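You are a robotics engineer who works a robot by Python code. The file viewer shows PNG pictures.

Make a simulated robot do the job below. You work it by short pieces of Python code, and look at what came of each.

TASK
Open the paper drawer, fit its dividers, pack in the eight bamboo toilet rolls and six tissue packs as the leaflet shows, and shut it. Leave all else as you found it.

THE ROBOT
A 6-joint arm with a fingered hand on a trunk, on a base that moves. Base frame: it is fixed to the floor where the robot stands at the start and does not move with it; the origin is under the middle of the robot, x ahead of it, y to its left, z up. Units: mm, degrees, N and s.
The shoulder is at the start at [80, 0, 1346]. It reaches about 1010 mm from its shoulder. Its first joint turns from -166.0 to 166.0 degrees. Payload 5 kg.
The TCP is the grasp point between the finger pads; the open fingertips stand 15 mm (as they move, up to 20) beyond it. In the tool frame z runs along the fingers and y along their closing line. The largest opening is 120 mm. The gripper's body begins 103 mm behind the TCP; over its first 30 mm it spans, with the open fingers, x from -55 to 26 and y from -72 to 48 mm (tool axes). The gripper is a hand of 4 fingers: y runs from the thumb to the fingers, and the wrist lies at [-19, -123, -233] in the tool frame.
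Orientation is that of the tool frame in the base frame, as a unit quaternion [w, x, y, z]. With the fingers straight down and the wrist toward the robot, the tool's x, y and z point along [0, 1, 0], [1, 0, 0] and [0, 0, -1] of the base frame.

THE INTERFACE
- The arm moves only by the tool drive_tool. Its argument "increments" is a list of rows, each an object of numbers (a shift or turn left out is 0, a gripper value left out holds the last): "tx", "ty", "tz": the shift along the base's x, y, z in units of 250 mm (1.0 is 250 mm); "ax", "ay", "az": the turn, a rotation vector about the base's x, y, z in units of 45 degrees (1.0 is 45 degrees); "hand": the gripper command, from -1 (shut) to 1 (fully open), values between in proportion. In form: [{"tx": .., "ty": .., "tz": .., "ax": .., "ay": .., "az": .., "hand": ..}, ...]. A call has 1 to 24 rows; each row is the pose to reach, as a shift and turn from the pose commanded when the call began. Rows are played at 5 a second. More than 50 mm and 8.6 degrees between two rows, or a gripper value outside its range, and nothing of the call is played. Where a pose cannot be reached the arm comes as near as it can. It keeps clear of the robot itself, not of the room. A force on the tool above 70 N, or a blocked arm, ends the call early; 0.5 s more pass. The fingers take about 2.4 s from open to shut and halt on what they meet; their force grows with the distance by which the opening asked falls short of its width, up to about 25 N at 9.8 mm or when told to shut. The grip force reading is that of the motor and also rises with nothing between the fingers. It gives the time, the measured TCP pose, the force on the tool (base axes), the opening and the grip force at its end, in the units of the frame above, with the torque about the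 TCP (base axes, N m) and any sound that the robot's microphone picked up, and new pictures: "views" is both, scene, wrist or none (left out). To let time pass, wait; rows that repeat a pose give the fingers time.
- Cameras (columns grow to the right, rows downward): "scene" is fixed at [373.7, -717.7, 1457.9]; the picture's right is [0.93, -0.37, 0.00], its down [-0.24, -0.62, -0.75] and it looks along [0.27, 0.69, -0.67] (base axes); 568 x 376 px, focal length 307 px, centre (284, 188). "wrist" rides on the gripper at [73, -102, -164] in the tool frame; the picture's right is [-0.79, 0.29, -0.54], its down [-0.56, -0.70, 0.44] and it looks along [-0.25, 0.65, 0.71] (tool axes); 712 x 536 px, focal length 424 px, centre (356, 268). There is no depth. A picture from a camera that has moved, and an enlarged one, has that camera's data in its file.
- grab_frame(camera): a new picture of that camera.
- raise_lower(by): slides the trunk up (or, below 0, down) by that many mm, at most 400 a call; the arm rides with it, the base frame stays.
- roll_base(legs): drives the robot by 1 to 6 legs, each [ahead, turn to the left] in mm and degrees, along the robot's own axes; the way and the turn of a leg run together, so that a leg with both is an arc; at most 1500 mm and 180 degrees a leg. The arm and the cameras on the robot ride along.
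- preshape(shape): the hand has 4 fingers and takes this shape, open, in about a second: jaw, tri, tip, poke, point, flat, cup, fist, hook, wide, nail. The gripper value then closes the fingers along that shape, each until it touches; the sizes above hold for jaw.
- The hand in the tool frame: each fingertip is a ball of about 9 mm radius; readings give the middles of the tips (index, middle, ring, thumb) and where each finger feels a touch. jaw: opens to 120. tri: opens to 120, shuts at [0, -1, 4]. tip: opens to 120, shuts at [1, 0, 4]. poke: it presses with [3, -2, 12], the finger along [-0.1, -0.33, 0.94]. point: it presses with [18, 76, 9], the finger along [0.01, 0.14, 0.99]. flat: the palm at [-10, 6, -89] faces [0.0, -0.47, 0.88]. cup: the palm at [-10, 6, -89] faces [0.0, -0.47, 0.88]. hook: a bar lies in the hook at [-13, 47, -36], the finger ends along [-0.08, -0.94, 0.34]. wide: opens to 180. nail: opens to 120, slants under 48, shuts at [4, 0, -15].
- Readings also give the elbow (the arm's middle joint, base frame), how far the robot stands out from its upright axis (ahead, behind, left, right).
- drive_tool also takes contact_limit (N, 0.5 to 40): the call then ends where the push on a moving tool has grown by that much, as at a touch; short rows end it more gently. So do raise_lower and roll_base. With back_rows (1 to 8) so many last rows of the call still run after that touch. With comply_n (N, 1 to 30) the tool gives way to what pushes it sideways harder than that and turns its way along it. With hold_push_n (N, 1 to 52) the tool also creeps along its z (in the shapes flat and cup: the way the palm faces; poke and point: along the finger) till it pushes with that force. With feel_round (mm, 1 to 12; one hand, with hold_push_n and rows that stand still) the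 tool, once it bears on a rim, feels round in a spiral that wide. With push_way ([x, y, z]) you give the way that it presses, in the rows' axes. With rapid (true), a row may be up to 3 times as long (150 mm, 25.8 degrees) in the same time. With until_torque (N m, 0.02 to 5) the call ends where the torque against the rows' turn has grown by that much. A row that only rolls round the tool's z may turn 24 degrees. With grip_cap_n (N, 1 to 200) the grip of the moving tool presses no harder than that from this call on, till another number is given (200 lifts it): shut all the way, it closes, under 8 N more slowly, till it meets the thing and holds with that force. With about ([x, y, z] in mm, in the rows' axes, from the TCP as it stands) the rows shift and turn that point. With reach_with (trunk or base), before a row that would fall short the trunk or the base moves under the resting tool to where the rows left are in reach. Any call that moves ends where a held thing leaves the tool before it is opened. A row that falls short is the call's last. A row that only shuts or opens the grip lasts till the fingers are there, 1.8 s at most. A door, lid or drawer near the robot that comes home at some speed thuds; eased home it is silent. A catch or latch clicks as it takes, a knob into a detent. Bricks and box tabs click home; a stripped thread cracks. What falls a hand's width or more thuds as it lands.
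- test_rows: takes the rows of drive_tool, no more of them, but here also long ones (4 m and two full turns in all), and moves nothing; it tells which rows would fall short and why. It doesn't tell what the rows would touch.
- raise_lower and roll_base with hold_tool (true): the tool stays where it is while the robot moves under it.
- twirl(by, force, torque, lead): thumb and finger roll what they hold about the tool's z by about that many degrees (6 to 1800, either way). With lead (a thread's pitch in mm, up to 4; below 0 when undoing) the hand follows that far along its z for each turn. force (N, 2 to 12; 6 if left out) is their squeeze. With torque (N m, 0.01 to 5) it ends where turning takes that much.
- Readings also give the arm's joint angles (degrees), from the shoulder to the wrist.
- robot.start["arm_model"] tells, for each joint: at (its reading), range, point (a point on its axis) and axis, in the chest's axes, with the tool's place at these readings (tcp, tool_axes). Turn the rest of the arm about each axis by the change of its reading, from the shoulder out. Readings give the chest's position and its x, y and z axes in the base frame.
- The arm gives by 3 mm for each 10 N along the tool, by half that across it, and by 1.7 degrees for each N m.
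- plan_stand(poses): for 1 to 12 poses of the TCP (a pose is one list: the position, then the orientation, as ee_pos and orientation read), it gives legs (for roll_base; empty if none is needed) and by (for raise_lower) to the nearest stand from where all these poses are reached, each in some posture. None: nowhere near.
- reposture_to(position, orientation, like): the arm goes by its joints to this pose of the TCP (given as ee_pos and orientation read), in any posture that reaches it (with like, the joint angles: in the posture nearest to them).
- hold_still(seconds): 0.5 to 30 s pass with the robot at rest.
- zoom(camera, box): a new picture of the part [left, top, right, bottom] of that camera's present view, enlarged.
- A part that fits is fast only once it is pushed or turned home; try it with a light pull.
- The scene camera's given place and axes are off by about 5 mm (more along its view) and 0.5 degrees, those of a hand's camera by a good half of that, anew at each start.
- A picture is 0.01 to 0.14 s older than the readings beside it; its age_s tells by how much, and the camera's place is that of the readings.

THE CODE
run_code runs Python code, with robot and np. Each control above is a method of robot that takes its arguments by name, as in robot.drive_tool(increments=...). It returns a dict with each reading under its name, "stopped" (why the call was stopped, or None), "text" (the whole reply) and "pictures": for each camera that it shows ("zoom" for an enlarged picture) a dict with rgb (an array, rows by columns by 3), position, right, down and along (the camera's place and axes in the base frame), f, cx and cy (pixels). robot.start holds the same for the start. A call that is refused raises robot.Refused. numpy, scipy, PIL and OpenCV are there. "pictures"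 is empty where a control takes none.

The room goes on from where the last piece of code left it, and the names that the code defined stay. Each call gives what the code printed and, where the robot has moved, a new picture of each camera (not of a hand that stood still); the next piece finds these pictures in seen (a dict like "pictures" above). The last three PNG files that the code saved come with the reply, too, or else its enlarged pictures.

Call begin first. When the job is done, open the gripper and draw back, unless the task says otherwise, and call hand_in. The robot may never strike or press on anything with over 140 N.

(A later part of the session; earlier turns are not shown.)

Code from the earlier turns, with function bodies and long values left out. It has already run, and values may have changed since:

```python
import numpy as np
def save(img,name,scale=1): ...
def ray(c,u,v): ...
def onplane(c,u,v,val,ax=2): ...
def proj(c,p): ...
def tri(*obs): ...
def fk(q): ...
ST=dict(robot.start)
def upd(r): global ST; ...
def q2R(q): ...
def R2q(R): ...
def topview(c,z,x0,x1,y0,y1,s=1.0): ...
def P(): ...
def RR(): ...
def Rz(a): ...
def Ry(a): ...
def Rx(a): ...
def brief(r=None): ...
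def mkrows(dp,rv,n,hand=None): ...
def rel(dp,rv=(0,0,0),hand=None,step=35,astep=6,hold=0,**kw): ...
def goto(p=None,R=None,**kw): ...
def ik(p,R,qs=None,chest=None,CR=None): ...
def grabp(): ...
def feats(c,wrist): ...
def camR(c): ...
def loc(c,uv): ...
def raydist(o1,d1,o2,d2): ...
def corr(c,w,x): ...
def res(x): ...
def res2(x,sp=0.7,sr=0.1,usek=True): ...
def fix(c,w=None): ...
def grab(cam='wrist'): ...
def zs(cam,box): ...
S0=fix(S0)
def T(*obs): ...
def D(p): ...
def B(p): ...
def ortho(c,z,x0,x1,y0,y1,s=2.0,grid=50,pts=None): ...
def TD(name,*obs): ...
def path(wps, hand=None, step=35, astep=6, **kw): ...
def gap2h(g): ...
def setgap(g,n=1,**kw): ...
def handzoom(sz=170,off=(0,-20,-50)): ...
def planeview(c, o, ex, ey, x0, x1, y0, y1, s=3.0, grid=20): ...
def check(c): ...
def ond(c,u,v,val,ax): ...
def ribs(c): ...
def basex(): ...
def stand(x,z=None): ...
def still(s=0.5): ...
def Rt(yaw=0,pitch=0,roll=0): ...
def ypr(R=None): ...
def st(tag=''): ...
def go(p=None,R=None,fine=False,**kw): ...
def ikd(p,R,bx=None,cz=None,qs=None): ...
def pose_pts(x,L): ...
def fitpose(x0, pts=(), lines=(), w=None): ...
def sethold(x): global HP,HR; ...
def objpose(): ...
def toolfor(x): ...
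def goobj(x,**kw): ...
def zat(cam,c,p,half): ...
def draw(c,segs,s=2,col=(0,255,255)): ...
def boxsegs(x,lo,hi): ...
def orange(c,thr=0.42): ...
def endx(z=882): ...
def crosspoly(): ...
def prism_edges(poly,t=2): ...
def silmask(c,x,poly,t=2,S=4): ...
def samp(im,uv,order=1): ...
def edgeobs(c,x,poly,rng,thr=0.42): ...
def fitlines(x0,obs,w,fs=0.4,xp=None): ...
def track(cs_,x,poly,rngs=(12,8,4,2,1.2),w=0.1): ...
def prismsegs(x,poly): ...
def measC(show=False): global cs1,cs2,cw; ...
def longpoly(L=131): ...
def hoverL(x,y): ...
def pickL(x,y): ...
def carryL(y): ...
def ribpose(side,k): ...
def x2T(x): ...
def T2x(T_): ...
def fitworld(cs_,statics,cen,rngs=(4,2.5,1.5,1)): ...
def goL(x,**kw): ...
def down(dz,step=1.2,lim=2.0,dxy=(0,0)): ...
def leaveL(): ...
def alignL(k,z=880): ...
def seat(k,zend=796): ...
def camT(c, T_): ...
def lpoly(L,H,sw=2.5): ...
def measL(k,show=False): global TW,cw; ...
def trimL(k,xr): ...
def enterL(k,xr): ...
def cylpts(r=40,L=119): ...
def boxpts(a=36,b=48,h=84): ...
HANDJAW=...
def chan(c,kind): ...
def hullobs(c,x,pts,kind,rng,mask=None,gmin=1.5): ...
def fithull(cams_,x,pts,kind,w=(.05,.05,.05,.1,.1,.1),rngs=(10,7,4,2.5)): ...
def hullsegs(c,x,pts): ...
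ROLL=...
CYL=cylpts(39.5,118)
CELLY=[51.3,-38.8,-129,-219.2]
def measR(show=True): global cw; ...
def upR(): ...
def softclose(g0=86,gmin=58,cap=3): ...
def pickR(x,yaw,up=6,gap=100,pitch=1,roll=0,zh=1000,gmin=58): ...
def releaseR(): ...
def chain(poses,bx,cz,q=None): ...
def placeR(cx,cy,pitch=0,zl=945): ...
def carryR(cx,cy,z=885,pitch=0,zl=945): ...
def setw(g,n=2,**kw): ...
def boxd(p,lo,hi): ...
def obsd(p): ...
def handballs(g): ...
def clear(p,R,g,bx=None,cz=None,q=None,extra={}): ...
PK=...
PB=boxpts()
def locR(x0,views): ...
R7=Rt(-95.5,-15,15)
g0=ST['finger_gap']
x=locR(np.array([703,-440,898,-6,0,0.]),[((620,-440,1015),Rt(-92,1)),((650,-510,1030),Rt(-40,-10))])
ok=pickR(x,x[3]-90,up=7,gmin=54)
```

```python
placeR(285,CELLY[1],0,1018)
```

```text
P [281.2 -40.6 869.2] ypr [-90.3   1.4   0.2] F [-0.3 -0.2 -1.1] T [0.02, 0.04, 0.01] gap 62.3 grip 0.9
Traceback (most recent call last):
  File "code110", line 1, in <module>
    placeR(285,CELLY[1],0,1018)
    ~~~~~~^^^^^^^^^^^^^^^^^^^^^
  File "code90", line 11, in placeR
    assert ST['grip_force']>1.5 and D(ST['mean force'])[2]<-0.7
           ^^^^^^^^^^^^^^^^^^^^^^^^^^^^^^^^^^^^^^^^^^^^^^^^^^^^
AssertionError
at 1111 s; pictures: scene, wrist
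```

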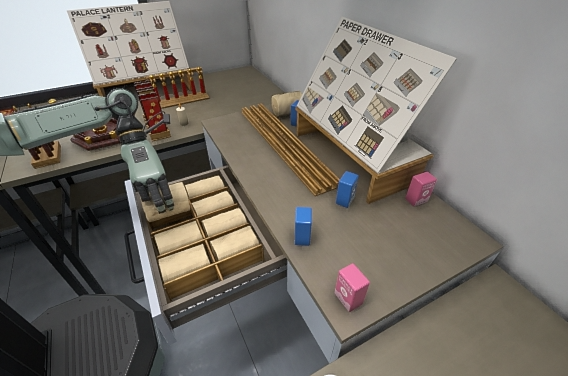

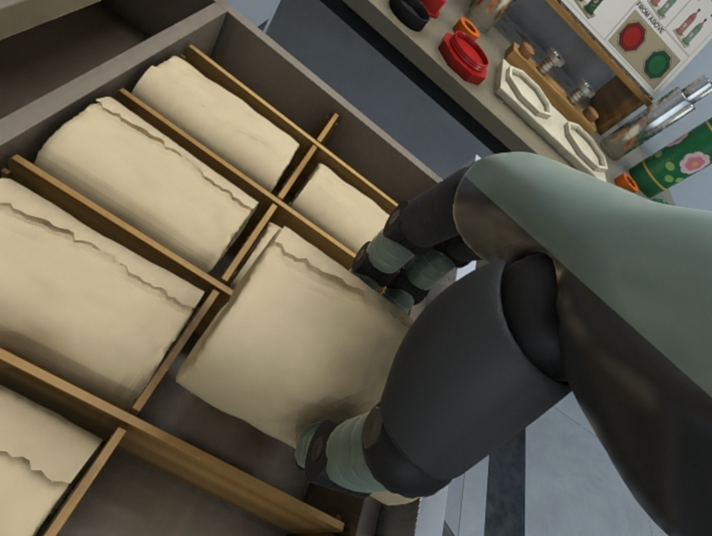

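```python
setgap(59,2);still();st()
p,R=toolfor(np.array([285,CELLY[1],856,0,0,0]));go(p,R,fine=True);st()
r=rel((0,0,810.5-D(P())[2]),step=3,contact_limit=2);still();st()
save(zat('scene',S0,(285,CELLY[1],800),40)['rgb'],'b.png',1.8)
```

```text
P [281.3 -40.6 868.7] ypr [-90.3   1.4   0.2] F [ 0.4 -0.3 -1.2] T [-0.03, 0.01, -0.04] gap 59.7 grip 2.0
 P [283.  -39.7 869.1] ypr [-90.6   0.9  -0. ] F [-0.3  0.1 -1.6] T [-0.02, -0.01, -0.02] gap 59.8 grip 2.2
 P [283.  -38.4 811.6] ypr [-90.6   0.8  -0. ] F [-0.1  0.4  0.3] T [0.08, 0.02, 0.0] gap 59.8 grip 2.2
at 1120 s; pictures: scene, wrist, b.png
```

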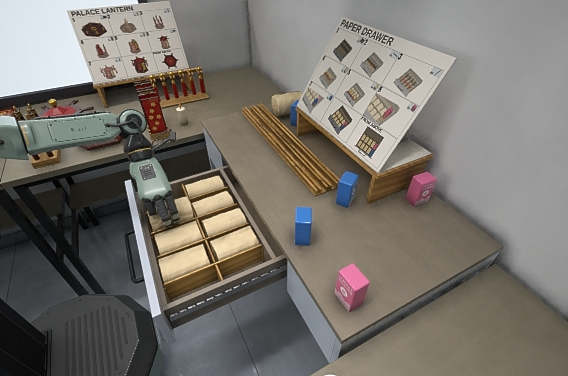

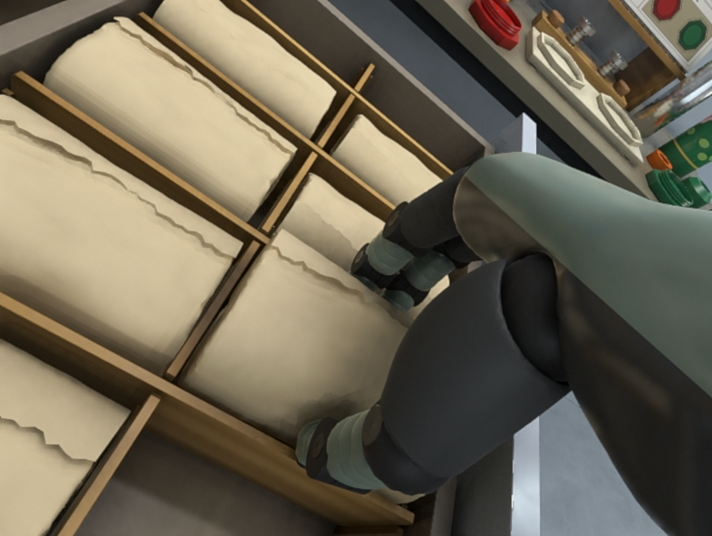

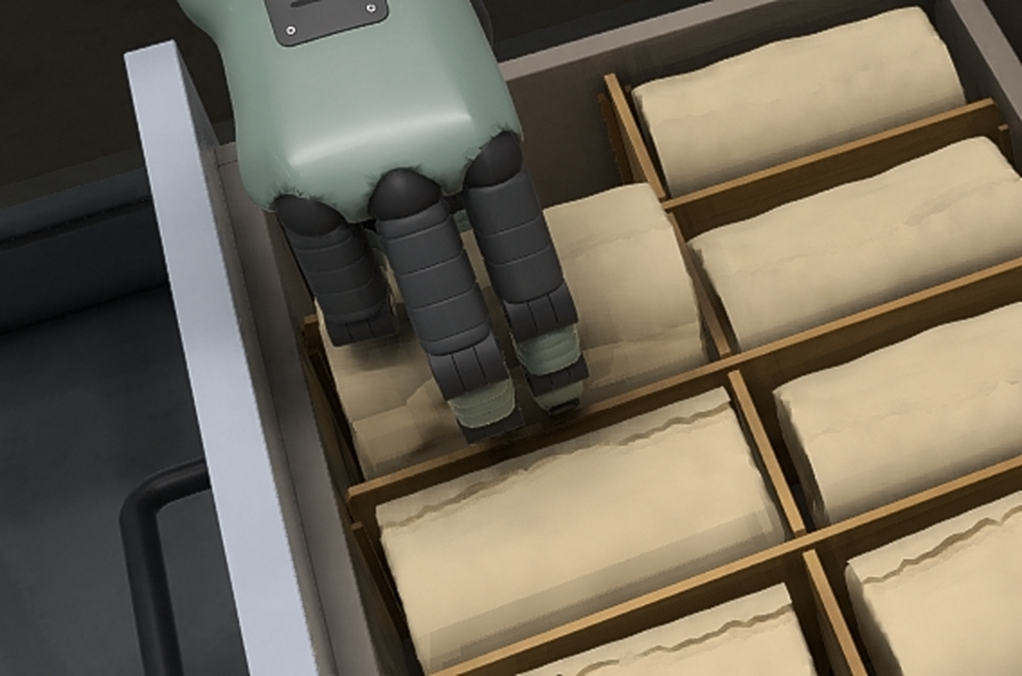

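```python
releaseR()
save(zat('scene',S0,(285,CELLY[1],800),40)['rgb'],'b.png',1.8)
```

```text
P [282.9 -38.4 811.9] ypr [-90.6   0.9  -0. ] F [0. 0. 0.] T [-0.01, 0.0, -0.03] gap 89.0 grip 0.0
 P [282.9 -38.4 811.9] ypr [-90.6   0.9  -0. ] F [0.1 0.1 0. ] T [0.05, 0.02, 0.0] gap 89.0 grip 0.0
 P [283.9 -39.7 880.8] ypr [-90.6   0.9  -0. ] F [ 0.5 -0.1  0.8] T [-0.01, -0.04, 0.04] gap 89.0 grip 0.0
at 1129 s; pictures: scene, wrist, b.png
```

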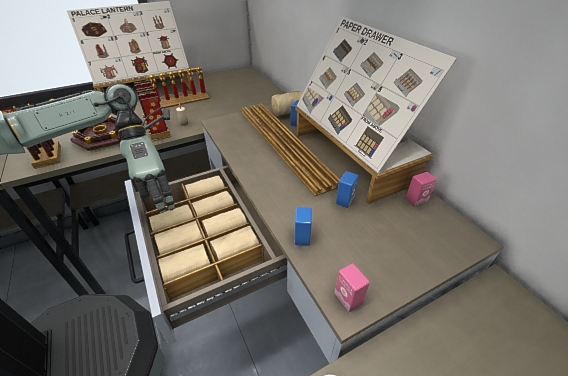

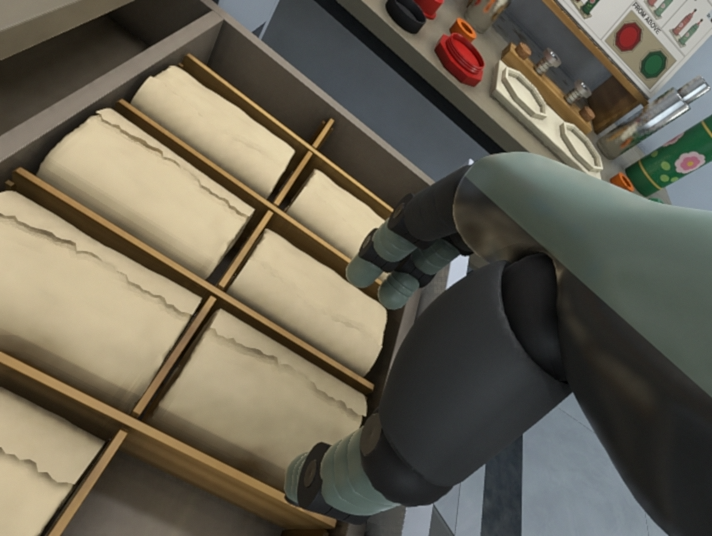

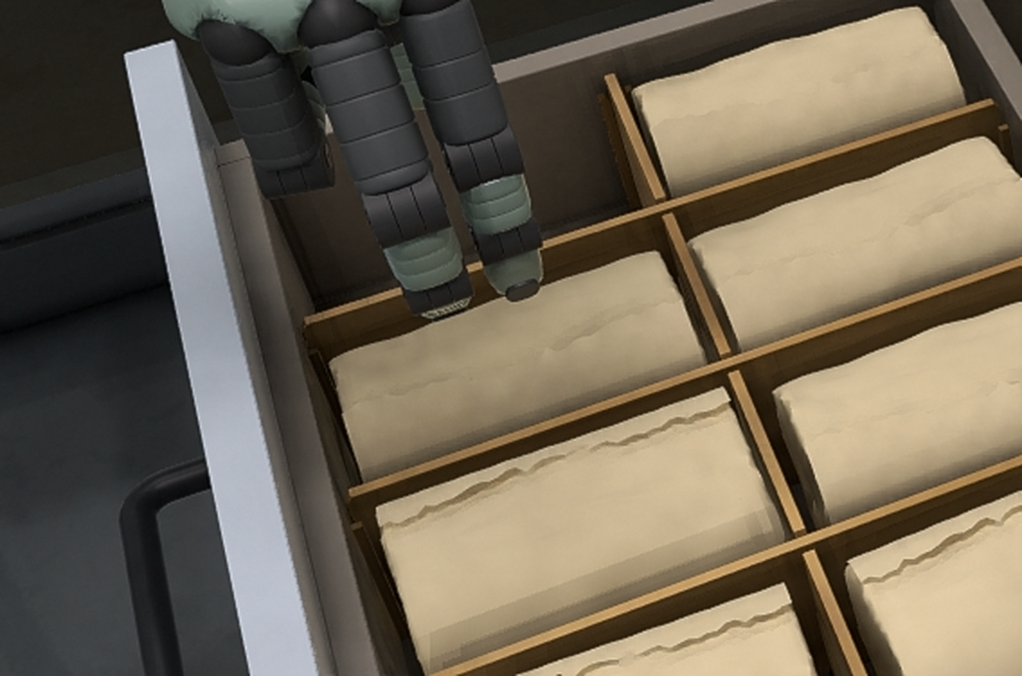

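```python
print([ (j['range']) for j in robot.start['arm_model']['joints']] if 'joints' in robot.start['arm_model'] else robot.start['arm_model'])
ex={'bL':PK['bL'],'pL':PK['pL']}
for R in [Rt(84.5,-12,-8),Rt(84.5,-6,-4),Rt(84.5,0,0),Rt(-95.5,0,0),Rt(-95.5,0,10),Rt(-95.5,-10,10)]:
    for cz in (1450,):
        clear((845,259,908),R,92,150,cz,None,extra=ex)
```

```text
{'at': [-54.55, 20.8, 0.0, 115.98, -31.43, -110.05, 36.43], 'range': [[-164.0, 164.0], [-66.0, 124.0], [0.0, 0.0], [2.0, 147.0], [-164.0, 164.0], [-115.0, 115.0], [-172.0, 172.0]], 'point': [[79.9, -0.2, 105.1], [79.9, -0.2, 0.1], [105.1, 35.2, -114.1], [184.8, 147.1, -366.8], [244.3, 230.7, -314.0], [336.2, 359.7, -145.6], [378.3, 359.7, -201.5]], 'axis': [[0.0001, 0.0001, -1.0], [0.8146, -0.58, 0.0], [0.0, 0.0, 0.0], [0.8146, -0.58, 0.0], [0.3972, 0.5578, 0.7287], [0.4746, -0.8045, 0.3571], [0.6017, 0.0004, -0.7987]], 'slides': [False, False, False, False, False, False, False], 'tcp': [459.0, 379.2, -378.6], 'tool_axes': [[-0.0004, 1.0, 0.0003], [1.0, 0.0004, -0.0002], [-0.0002, 0.0003, -1.0]]}
[845 259 908] [ 84.5 -12.   -8. ] [-16.3  38.    0.   60.   20.6 -82.  -70.7] 0.0 {'leaf': (46, 'wrist'), 'bL': (5, 'thumb')}
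[845 259 908] [84.5 -6.  -4. ] [-13.5  39.1   0.   56.6  28.  -81.8 -72.2] 0.0 {'leaf': (14, 'wrist'), 'bL': (2, 'thumb')}
[845 259 908] [84.5 -0.   0. ] [-10.9  40.7   0.   51.4  35.5 -81.4 -74.8] 0.0 {'leaf': (-18, 'wrist'), 'bL': (-1, 'thumb'), 'pL': (59, 'thumb')}
[845 259 908] [-95.5  -0.    0. ] [-30.9  61.    0.   11.9 -28.6 -92.6 130.3] 17.5 {'wall': (30, 'cam'), 'bL': (-4, 'fing'), 'pL': (45, 'fing')}
[845 259 908] [-95.5  -0.   10. ] [-33.   59.8   0.   11.9 -33.5 -90.4 138.1] 1.7 {'wall': (59, 'cam'), 'bL': (-5, 'fing'), 'pL': (48, 'fing')}
[845 259 908] [-95.5 -10.   10. ] [-30.3  46.    0.   43.3 -27.  -98.6 128.9] 0.0 {'bL': (-12, 'fing'), 'pL': (48, 'fing')}
at 1129 s; pictures: none, as the robot has not moved
```

```python
R8=Rt(84.5,-12,-8)
q=ST['joint angles']
W=[((330,-30,1030),Rt(-60,0,0)),((390,120,1060),Rt(10,-5,0)),((390,240,1060),R8)]
for p,R in W:
    q,e,el,_=ikd(p,R,qs=q);print(q,e,el)
for p,R in W: go(p,R,step=25,astep=7)
stand(140)
upd(robot.raise_lower(by=float(1450-ST['chest position'][2]),hold_tool=True));st();print(basex(),ST['joint angles'])
v8=[]
for p,R in [((740,260,1040),R8),((790,270,1010),Rt(50,-12,-8)),((845,262,1000),R8)]:
    clear(p,R,90,basex(),1450,ST['joint angles'],extra=ex)
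    go(p,R,step=20);still();v8.append((grab(),HANDJAW))
save(np.hstack([draw(c,hullsegs(c,ROLL[8],CYL)+hullsegs(c,PK['bL'],PB)+hullsegs(c,PK['pL'],PB),1) for c,_ in v8]),'a.png')
```

```text
[ -9.2   4.    0.  112.5 -35.1 -99.9  58.7] 0.0 [ -64.9   10.5 1146.3]
[-10.3  11.8   0.  109.5  -0.7 -89.3   1.1] 0.0 [ -11.7   22.5 1159.2]
[-18.   25.    0.   91.4  20.2 -98.8 -62.8] 0.0 [  65.7   65.9 1197.3]
 P [ 742.   247.6 1061.1] ypr [ 84.3 -12.   -7.9] F [ 0.4 -1.2  0.3] T [-0.02, -0.01, -0.01] gap 89.0 grip 0.0
139.18452161010254 [-17.8, 31.5, 0.0, 99.0, 21.5, -112.0, -57.3]
[ 740  260 1040] [ 84.5 -12.   -8. ] [ -19.2   30.2    0.    97.3   20.6 -108.7  -57.7] 0.0 {}
[ 790  270 1010] [ 50. -12.  -8.] [-21.9  31.4   0.   89.5   5.4 -95.4 -28.7] 0.0 {}
[ 845  262 1000] [ 84.5 -12.   -8. ] [-16.1  41.7   0.   68.8  20.5 -93.7 -66.4] 0.0 {'bL': (57, 'thumb')}
at 1146 s; pictures: scene, wrist
```

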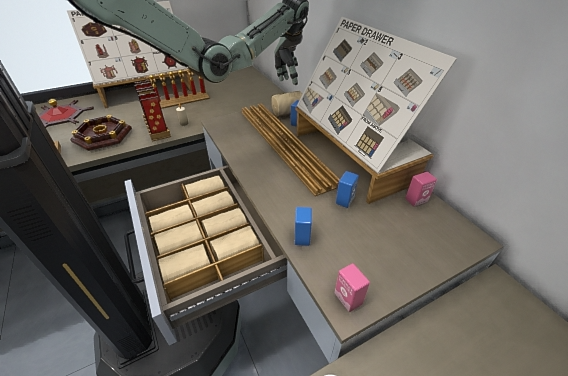

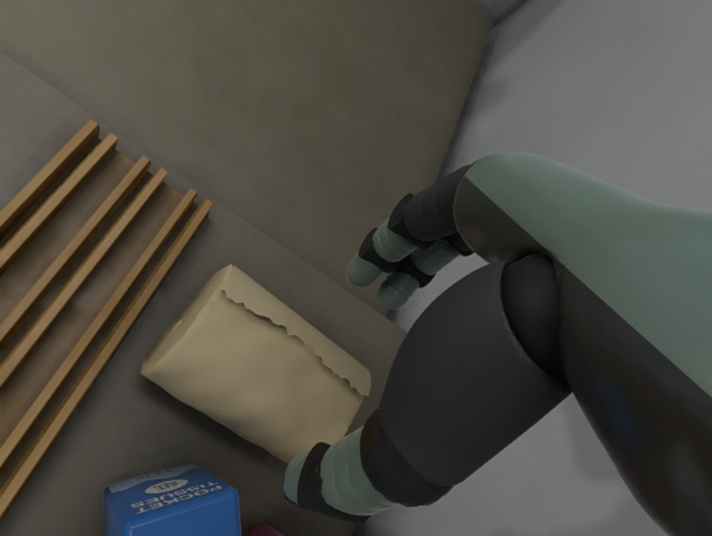

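```python
x8,n,e=fithull(v8,ROLL[8],CYL,'roll',w=(.05,.05,.5,.1,50,50));print(x8,n,e)
xb,n,e=fithull(v8,PK['bL'],PB,'blue',w=(.05,.05,.5,.1,50,50));print(xb,n,e)
ims=[draw(c,hullsegs(c,x8,CYL)+hullsegs(c,xb,PB)+hullsegs(c,PK['pL'],PB),1) for c,_ in v8]
for im,nm in zip(ims,'abc'): save(im,nm+'.png')
```

```text
[842.1 255.5 901.1  -5.8  -0.   -0. ] 117 0.45
[835.2 160.7 903.2 -47.7   0.   -0. ] 29 0.4
at 1146 s; pictures: a.png, b.png, c.png
```

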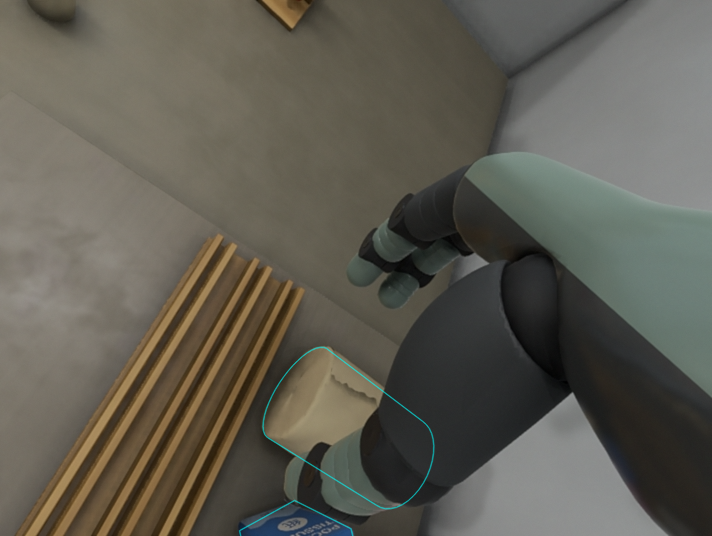

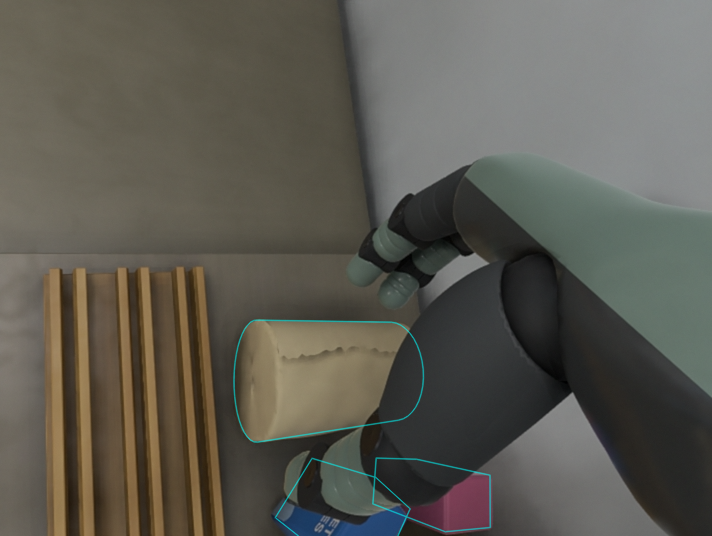

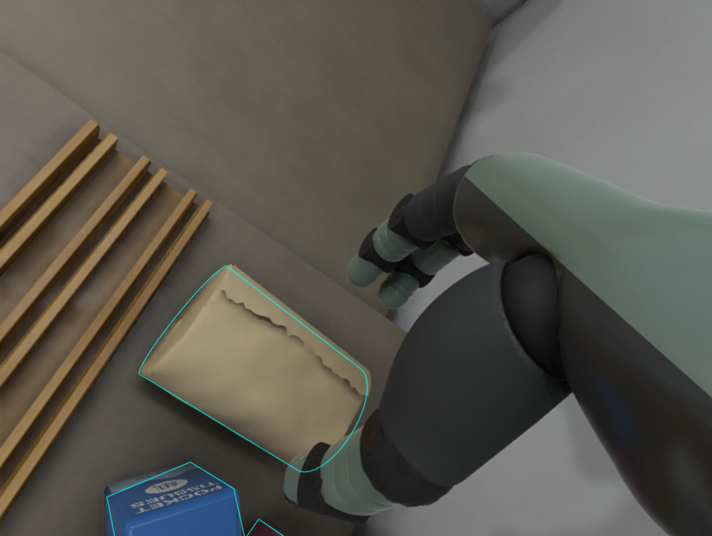

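```python
vL=[]
VW=[((830,190,1060),R8),((790,140,1050),Rt(70,-12,-8)),((770,120,1030),Rt(30,-12,-8)),((790,150,1040),Rt(0,-10,-8))]
q=ST['joint angles']
for p,R in VW: q=clear(p,R,90,basex(),1450,q,extra=ex)
```

```text
[ 830  190 1060] [ 84.5 -12.   -8. ] [  -9.9   40.1    0.    82.4   23.1 -107.   -67. ] 0.0 {'leaf': (30, 'thumb')}
[ 790  140 1050] [ 70. -12.  -8.] [  -6.6   31.5    0.    96.9   20.1 -109.1  -55.9] 0.0 {'leaf': (46, 'ring')}
[ 770  120 1030] [ 30. -12.  -8.] [  -9.5   24.3    0.   105.7    2.1 -104.1  -21.8] 0.0 {'leaf': (11, 'ring'), 'shelf': (47, 'fing'), 'bL': (58, 'fing')}
[ 790  150 1040] [  0. -10.  -8.] [ -16.8   27.8    0.   101.2  -14.7 -104.1    7.9] 0.0 {'leaf': (10, 'ring'), 'shelf': (58, 'fing')}
at 1146 s; pictures: none, as the robot has not moved
```

```python
VW=[((830,205,1060),R8),((770,150,1050),Rt(70,-12,-8)),((730,130,1040),Rt(25,-12,-8)),((750,180,1040),Rt(0,-10,-8))]
q=ST['joint angles']
for p,R in VW: q=clear(p,R,90,basex(),1450,q,extra=ex)
go((845,262,1060),R8,step=20)
for p,R in VW:
    go(p,R,step=20);still();vL.append((grab(),HANDJAW))
xb,n,e=fithull(vL+v8,xb,PB,'blue',w=(.05,.05,.5,.1,50,50));print(xb,n,e)
xp,n,e=fithull(vL+v8,PK['pL'],PB,'pink',w=(.05,.05,.5,.1,50,50));print(xp,n,e)
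ims=[draw(c,hullsegs(c,x8,CYL)+hullsegs(c,xb,PB)+hullsegs(c,xp,PB),1) for c,_ in vL]
save(np.hstack(ims[:2]),'a.png');save(np.hstack(ims[2:]),'b.png')
```

```text
[ 830  205 1060] [ 84.5 -12.   -8. ] [ -11.3   40.5    0.    81.6   22.6 -106.2  -66.1] 0.0 {'leaf': (44, 'thumb')}
[ 770  150 1050] [ 70. -12.  -8.] [  -8.    29.3    0.   100.9   19.8 -110.4  -54.2] 0.0 {}
[ 730  130 1040] [ 25. -12.  -8.] [ -12.5   20.8    0.   113.7   -1.5 -108.5  -15.6] 0.0 {'leaf': (42, 'fing'), 'shelf': (58, 'fing')}
[ 750  180 1040] [  0. -10.  -8.] [ -21.6   24.6    0.   106.7  -17.  -107.4   10.9] 0.0 {'leaf': (54, 'ring')}
[830.6 161.1 903.6 -56.6   0.   -0. ] 150 0.5
[919.8 148.9 905.2  73.7   0.   -0. ] 55 0.48
at 1155 s; pictures: scene, wrist, a.png, b.png
```

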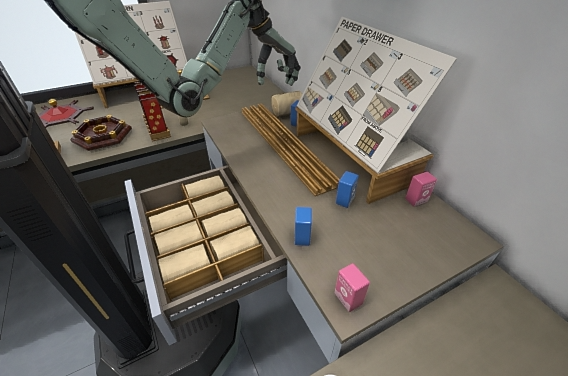

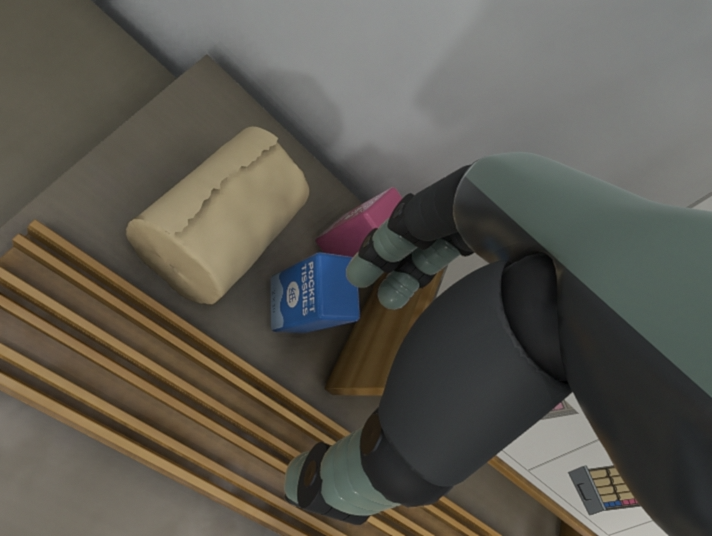

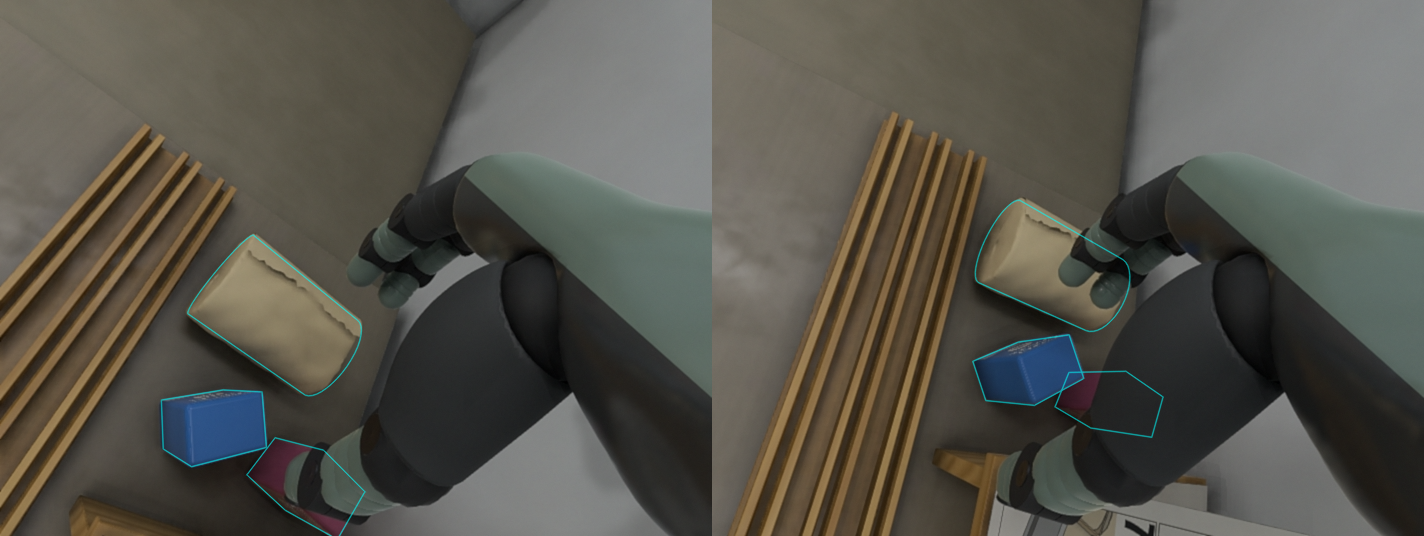

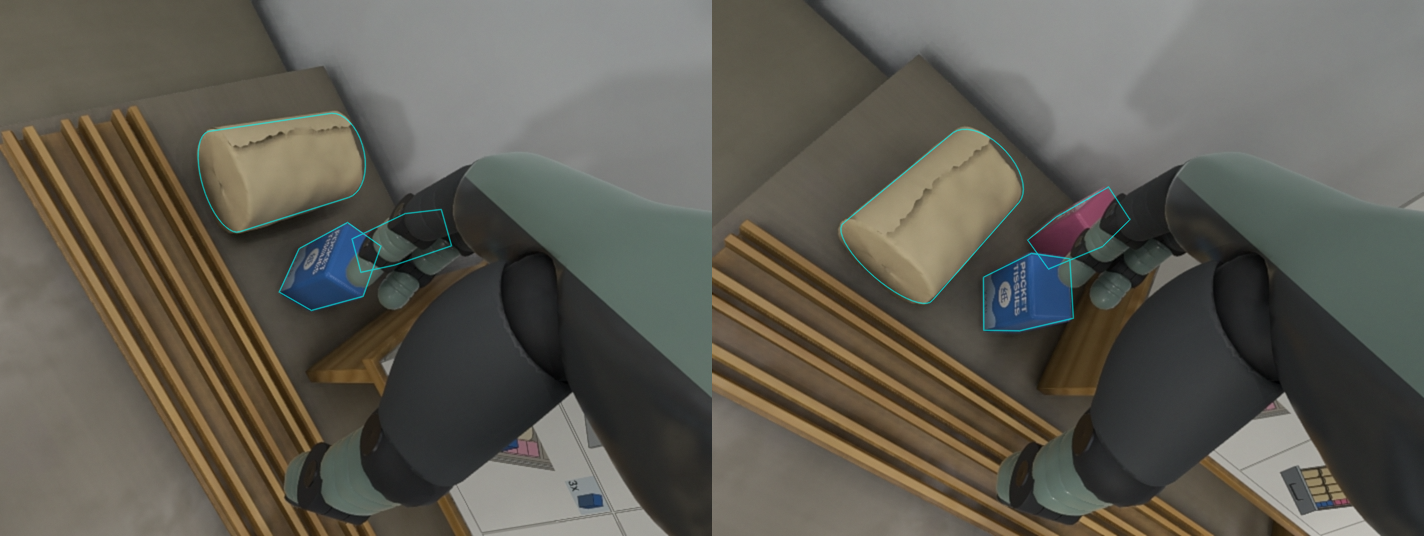

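```python
PK['bL']=xb;PK['pL']=xp;ex={'bL':xb,'pL':xp}
R8=Rt(84.2,-12,-8)
go((770,230,1040),Rt(45,-12,-8),step=20);go((838,262,1010),R8,step=20,hand=gap2h(90))
go((840,261,965),R8,step=10,fine=True);st()
r=go((842,259.8,909),R8,step=3,contact_limit=1.8);still();st()
c=grab();save(draw(c,hullsegs(c,x8,CYL)+hullsegs(c,xb,PB),1),'a.png')
save(zat('scene',S0,(842,230,920),22)['rgb'],'b.png',1.5)
```

```text
P [840.8 261.3 964.7] ypr [ 84.  -12.1  -7.8] F [0.  0.2 0. ] T [0.03, 0.01, 0.0] gap 89.0 grip 0.1
 P [841.4 259.6 911. ] ypr [ 84.6 -12.   -7.9] F [ 0.2 -0.2 -0.1] T [0.0, 0.02, -0.02] gap 89.0 grip 0.1
at 1167 s; pictures: scene, wrist, a.png, b.png
```

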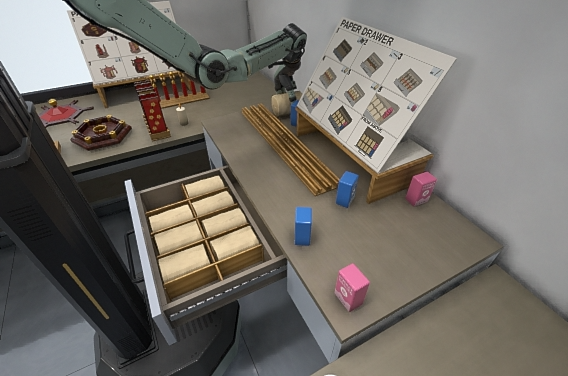

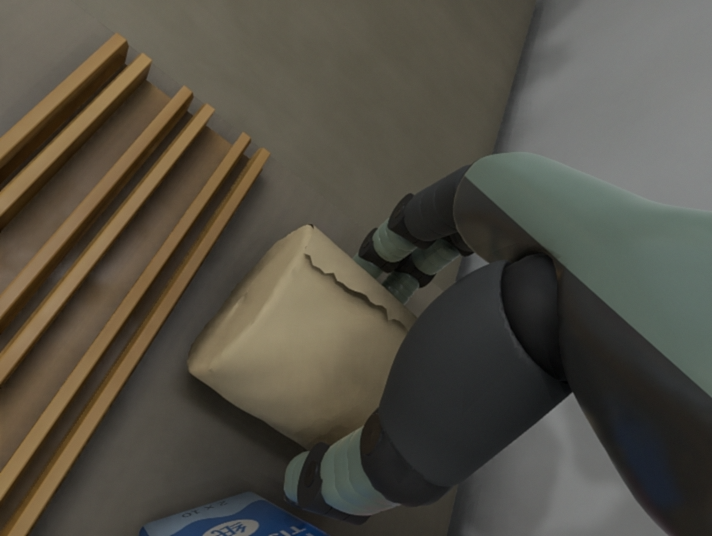

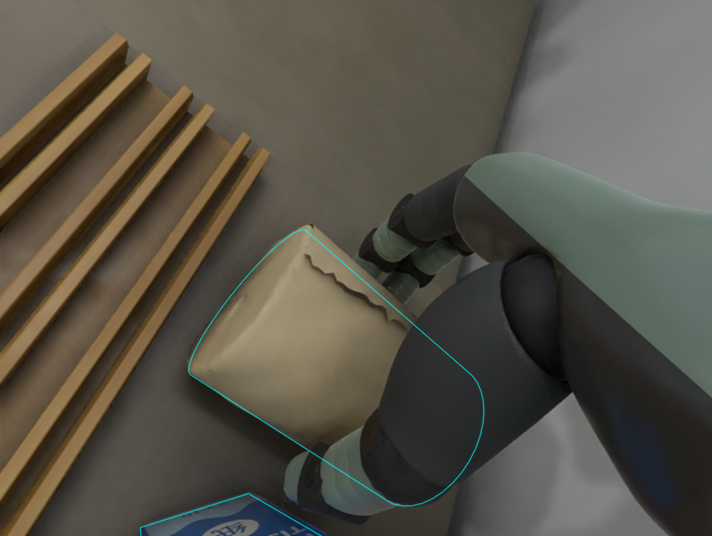

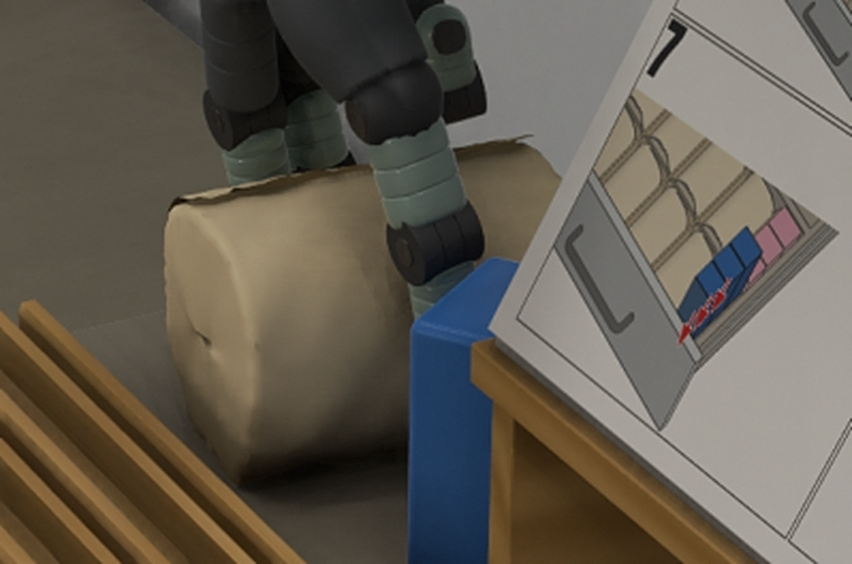

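```python
go((842,259.5,909),R8,hold=1);still()
softclose(gmin=58)
sethold(np.array([842.1,256.8,898,-5.8,0,0.]))
rel((0,0,10),step=2);still(2);st('lifted')
save(zat('scene',S0,(842,230,920),22)['rgb'],'b.png',1.5)
```

```text
closed at cmd 66 P [842.9 259.6 909.1] ypr [ 84.4 -12.1  -8.4] F [0.2 0.  0.2] T [-0.02, 0.03, 0.03] gap 68.7 grip 3.0
    [44.1, 42.8, -7.2, -43.7]
lifted P [843.2 258.6 918.7] ypr [ 84.4 -12.1  -8.4] F [ 0.2 -0.  -1.2] T [0.01, 0.01, -0.01] gap 68.7 grip 3.1
at 1179 s; pictures: scene, wrist, b.png
```

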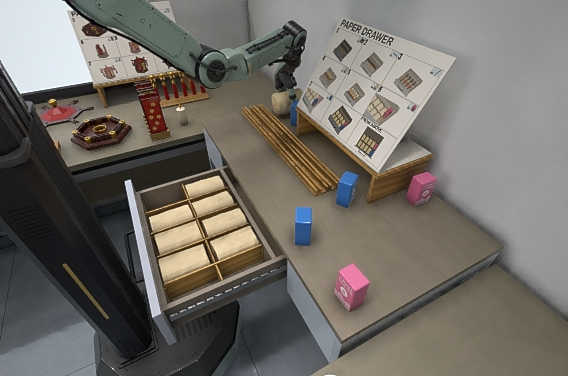

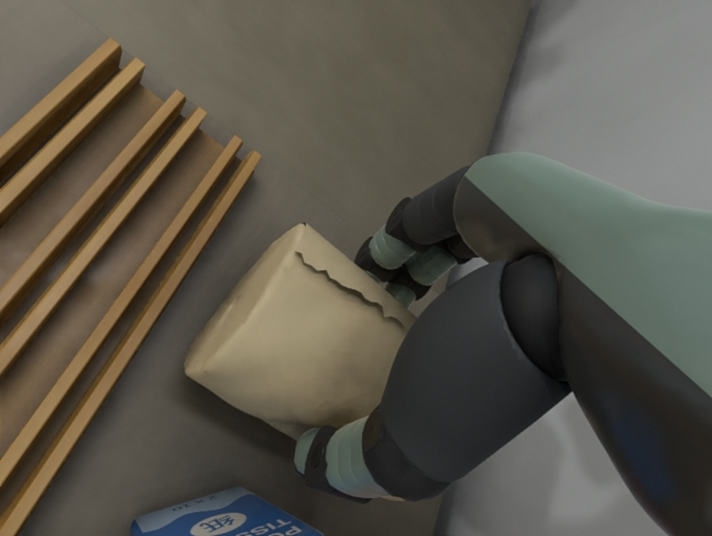

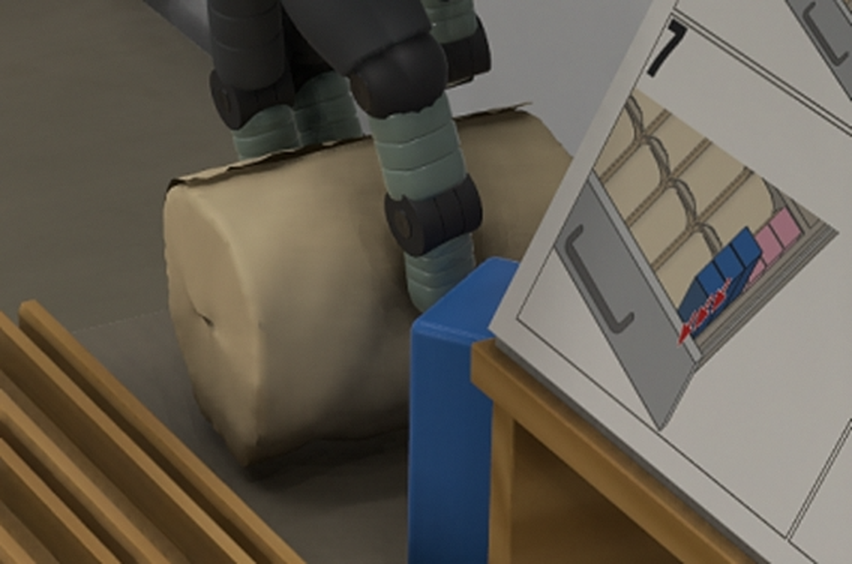

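```python
go((843,262,968),None,step=6)
stand(-210)
upd(robot.raise_lower(by=float(1552-ST['chest position'][2]),hold_tool=True));st();print(basex(),ST['joint angles'])
cx,cy=284.5,CELLY[0]
q=ST['joint angles']
for xx in ([400,150,950,0,0,8],[cx+10,cy,915,0,0,17],[cx,cy,805,0,0,17]):
    p,R=toolfor(np.array(xx,float));q,e,el,_=ikd(p,R,qs=q);print(p,ypr(R),q,e,el)
```

```text
P [488.4 258.  968.4] ypr [ 84.6 -12.2  -8.2] F [-0.1 -0.1 -1. ] T [0.03, -0.0, 0.0] gap 68.7 grip 2.3
-211.92147141141237 [-16.2, 39.7, 0.0, 49.9, 21.0, -73.9, -73.8]
[400.5 151.3 961.4] [90.2 -4.1 -8.4] [ -3.8  20.7   0.   78.8  32.1 -88.5 -85.8] 0.0 [  45.8   14.5 1185.5]
[295.   50.8 926.5] [90.2  4.9 -8.4] [  13.6    6.1    0.    89.8   42.9  -96.  -100.3] 0.0 [ -53.8  -19.1 1152. ]
[285.   50.8 816.5] [90.2  4.9 -8.4] [  13.9    7.6    0.    69.2   43.1  -82.1 -113.5] 0.0 [ -43.7  -21.8 1154.3]
at 1186 s; pictures: scene, wrist
```

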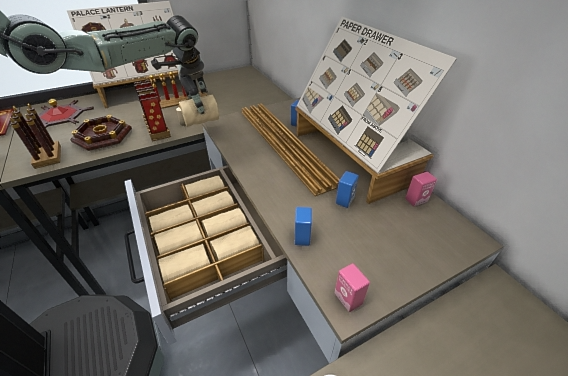

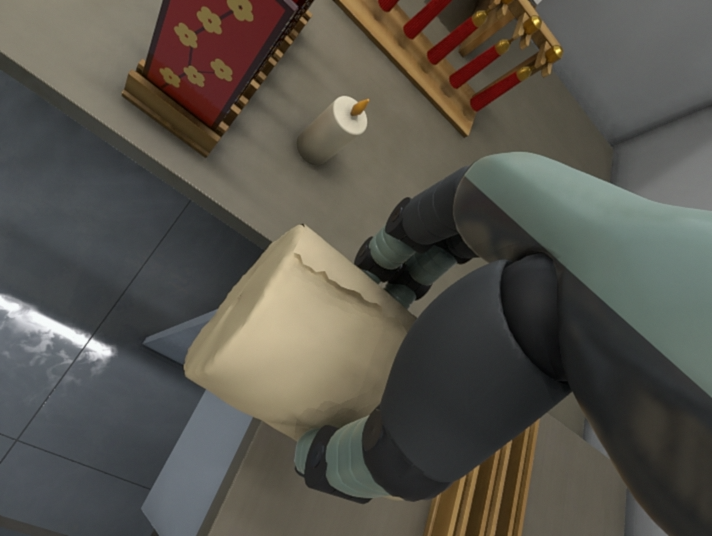

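```python
goobj([400,150,950,0,0,8],step=15,astep=4);goobj([cx+10,cy,915,0,0,17],step=15,astep=4)
goobj([cx,cy,858,0,0,17],step=8,fine=True);st()
cs_=[(grab(),HANDJAW),(camT(zat('scene',S0,(cx,cy,850),32),np.eye(4)),None)]
x0=objpose();x,n,e=fithull(cs_,x0,CYL,'roll',w=(.1,.1,.1,.2,.2,50));print(x0,x,n,e)
ims=[draw(c,hullsegs(c,x0,CYL),1) for c,_ in cs_];save(ims[0],'a.png');save(ims[1],'b.png',1.5)
```

```text
P [284.5  52.1 870.1] ypr [90.2  4.9 -8.3] F [-0.   0.1 -1.3] T [0.01, -0.01, 0.04] gap 68.6 grip 2.5
[284.1  52.6 858.6   0.1   0.1  17.1] [284.6  49.2 859.    0.4  -4.4  17.1] 107 0.5
at 1195 s; pictures: scene, wrist, a.png, b.png
```

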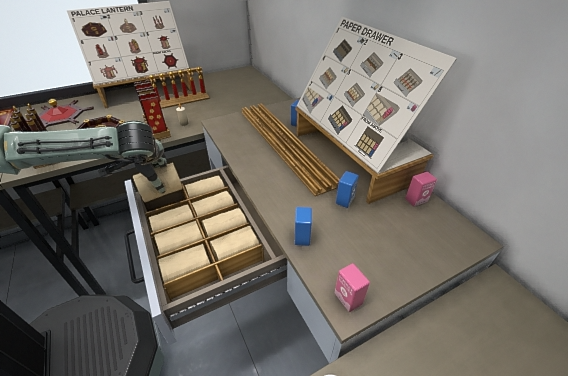

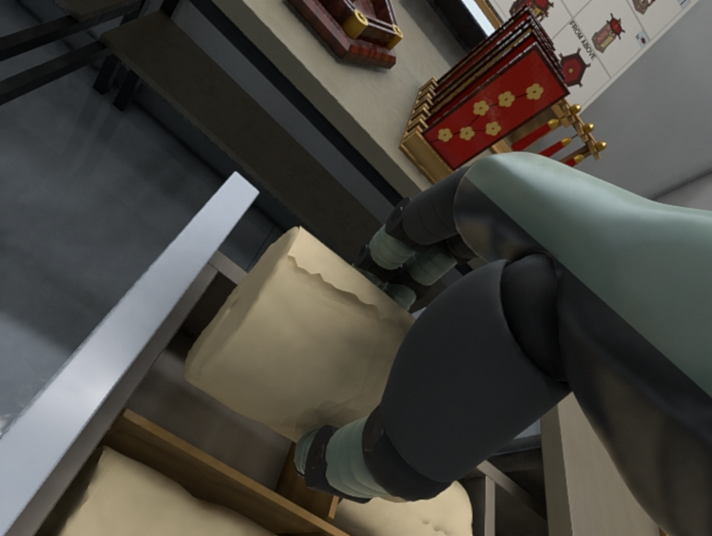

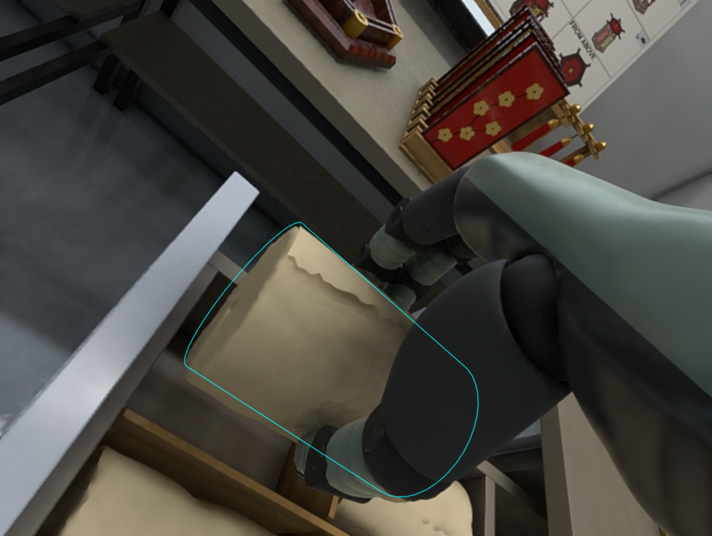

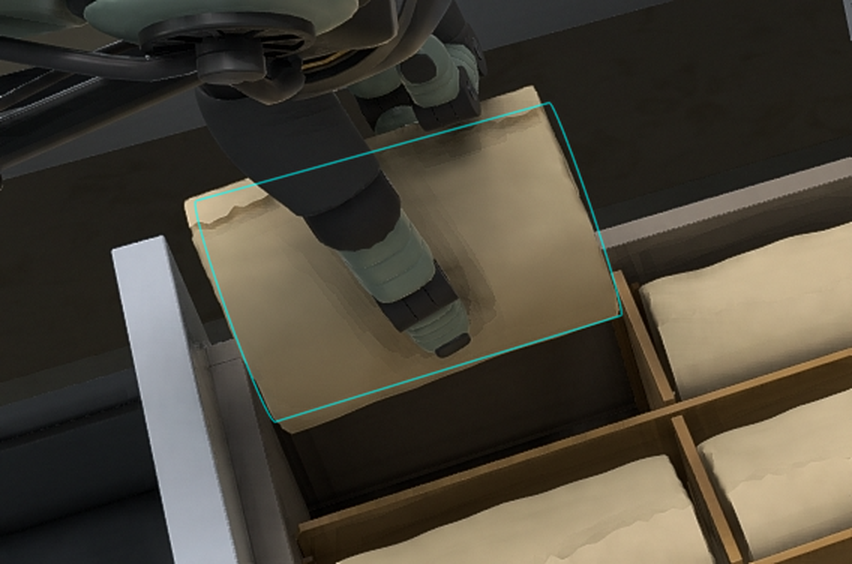

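```python
sethold(np.array([284.4,51.5,859,0.3,-3.8,17.1]))
goobj([cx,cy,856,0,0,17],fine=True);st()
r=rel((0,0,816-D(P())[2]),step=3,contact_limit=2);still();st()
save(zat('scene',S0,(cx,cy,800),36)['rgb'],'b.png',1.5)
```

```text
P [284.4  51.8 867.3] ypr [89.5  5.  -4.4] F [-0.5  0.  -1.5] T [0.0, 0.02, -0.01] gap 68.6 grip 2.7
 P [287.1  52.6 817.8] ypr [89.5  5.  -4.4] F [ 0.1 -0.2 -1.4] T [0.03, 0.05, -0.03] gap 68.5 grip 2.4
at 1202 s; pictures: scene, wrist, b.png
```

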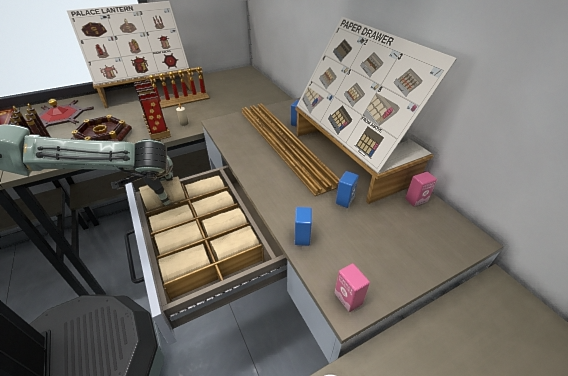

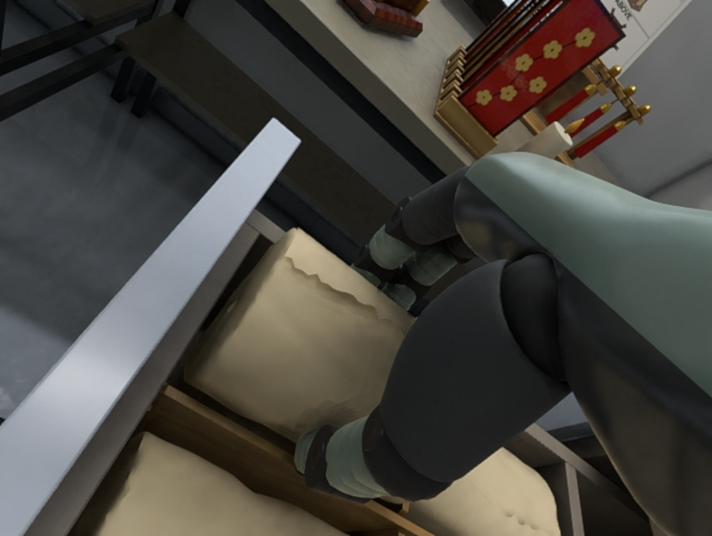

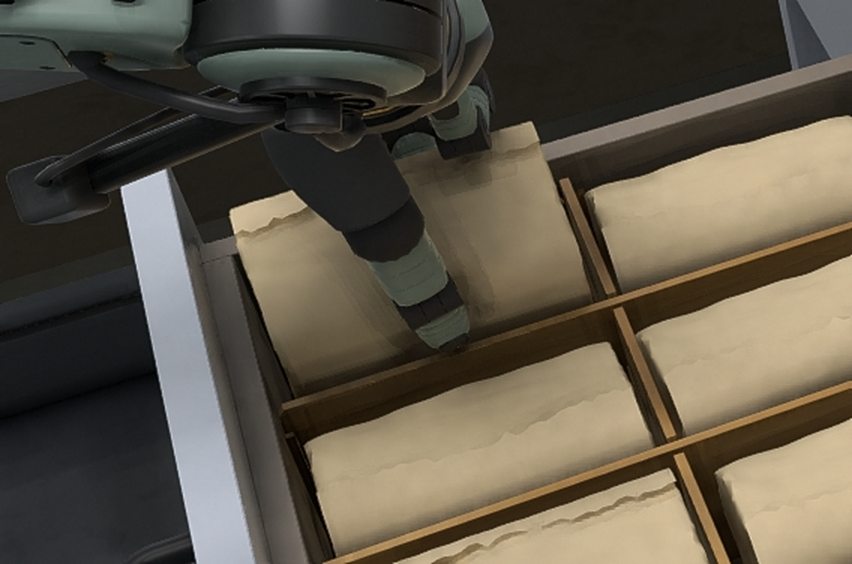

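```python
r=go((285,51.8,815.8),None,step=1,contact_limit=2);still();st()
releaseR()
save(zat('scene',S0,(340,-80,800),60)['rgb'],'b.png',1.5)
```

```text
!! P [284.5  52.4 815.6] ypr [89.5  5.  -4.4] F [0.3 0.8 0.1] T [0.07, 0.01, -0.02] gap 68.6 grip 2.4 | stopped in row 4: the force on the tool changed by as much as was asked; the commanded pose now lies on the row's line, as far along as the tool got
 P [284.6  52.4 815.6] ypr [89.5  5.  -4.4] F [ 0.5 -0.2  0.2] T [0.08, 0.03, -0.03] gap 68.6 grip 2.7
 P [285.3  50.8 819.1] ypr [89.4  4.8 -4.4] F [ 0.1 -0.1 -0.3] T [0.01, -0.0, -0.01] gap 89.8 grip 0.1
 P [285.3  50.8 819.1] ypr [89.4  4.8 -4.4] F [-0.1 -0.1 -0.1] T [-0.01, 0.02, 0.0] gap 89.8 grip 0.1
 P [285.4  52.  888.9] ypr [89.4  4.8 -4.4] F [-0.4 -0.2 -0.3] T [0.0, 0.02, 0.01] gap 89.8 grip 0.1
at 1212 s; pictures: scene, wrist, b.png
```

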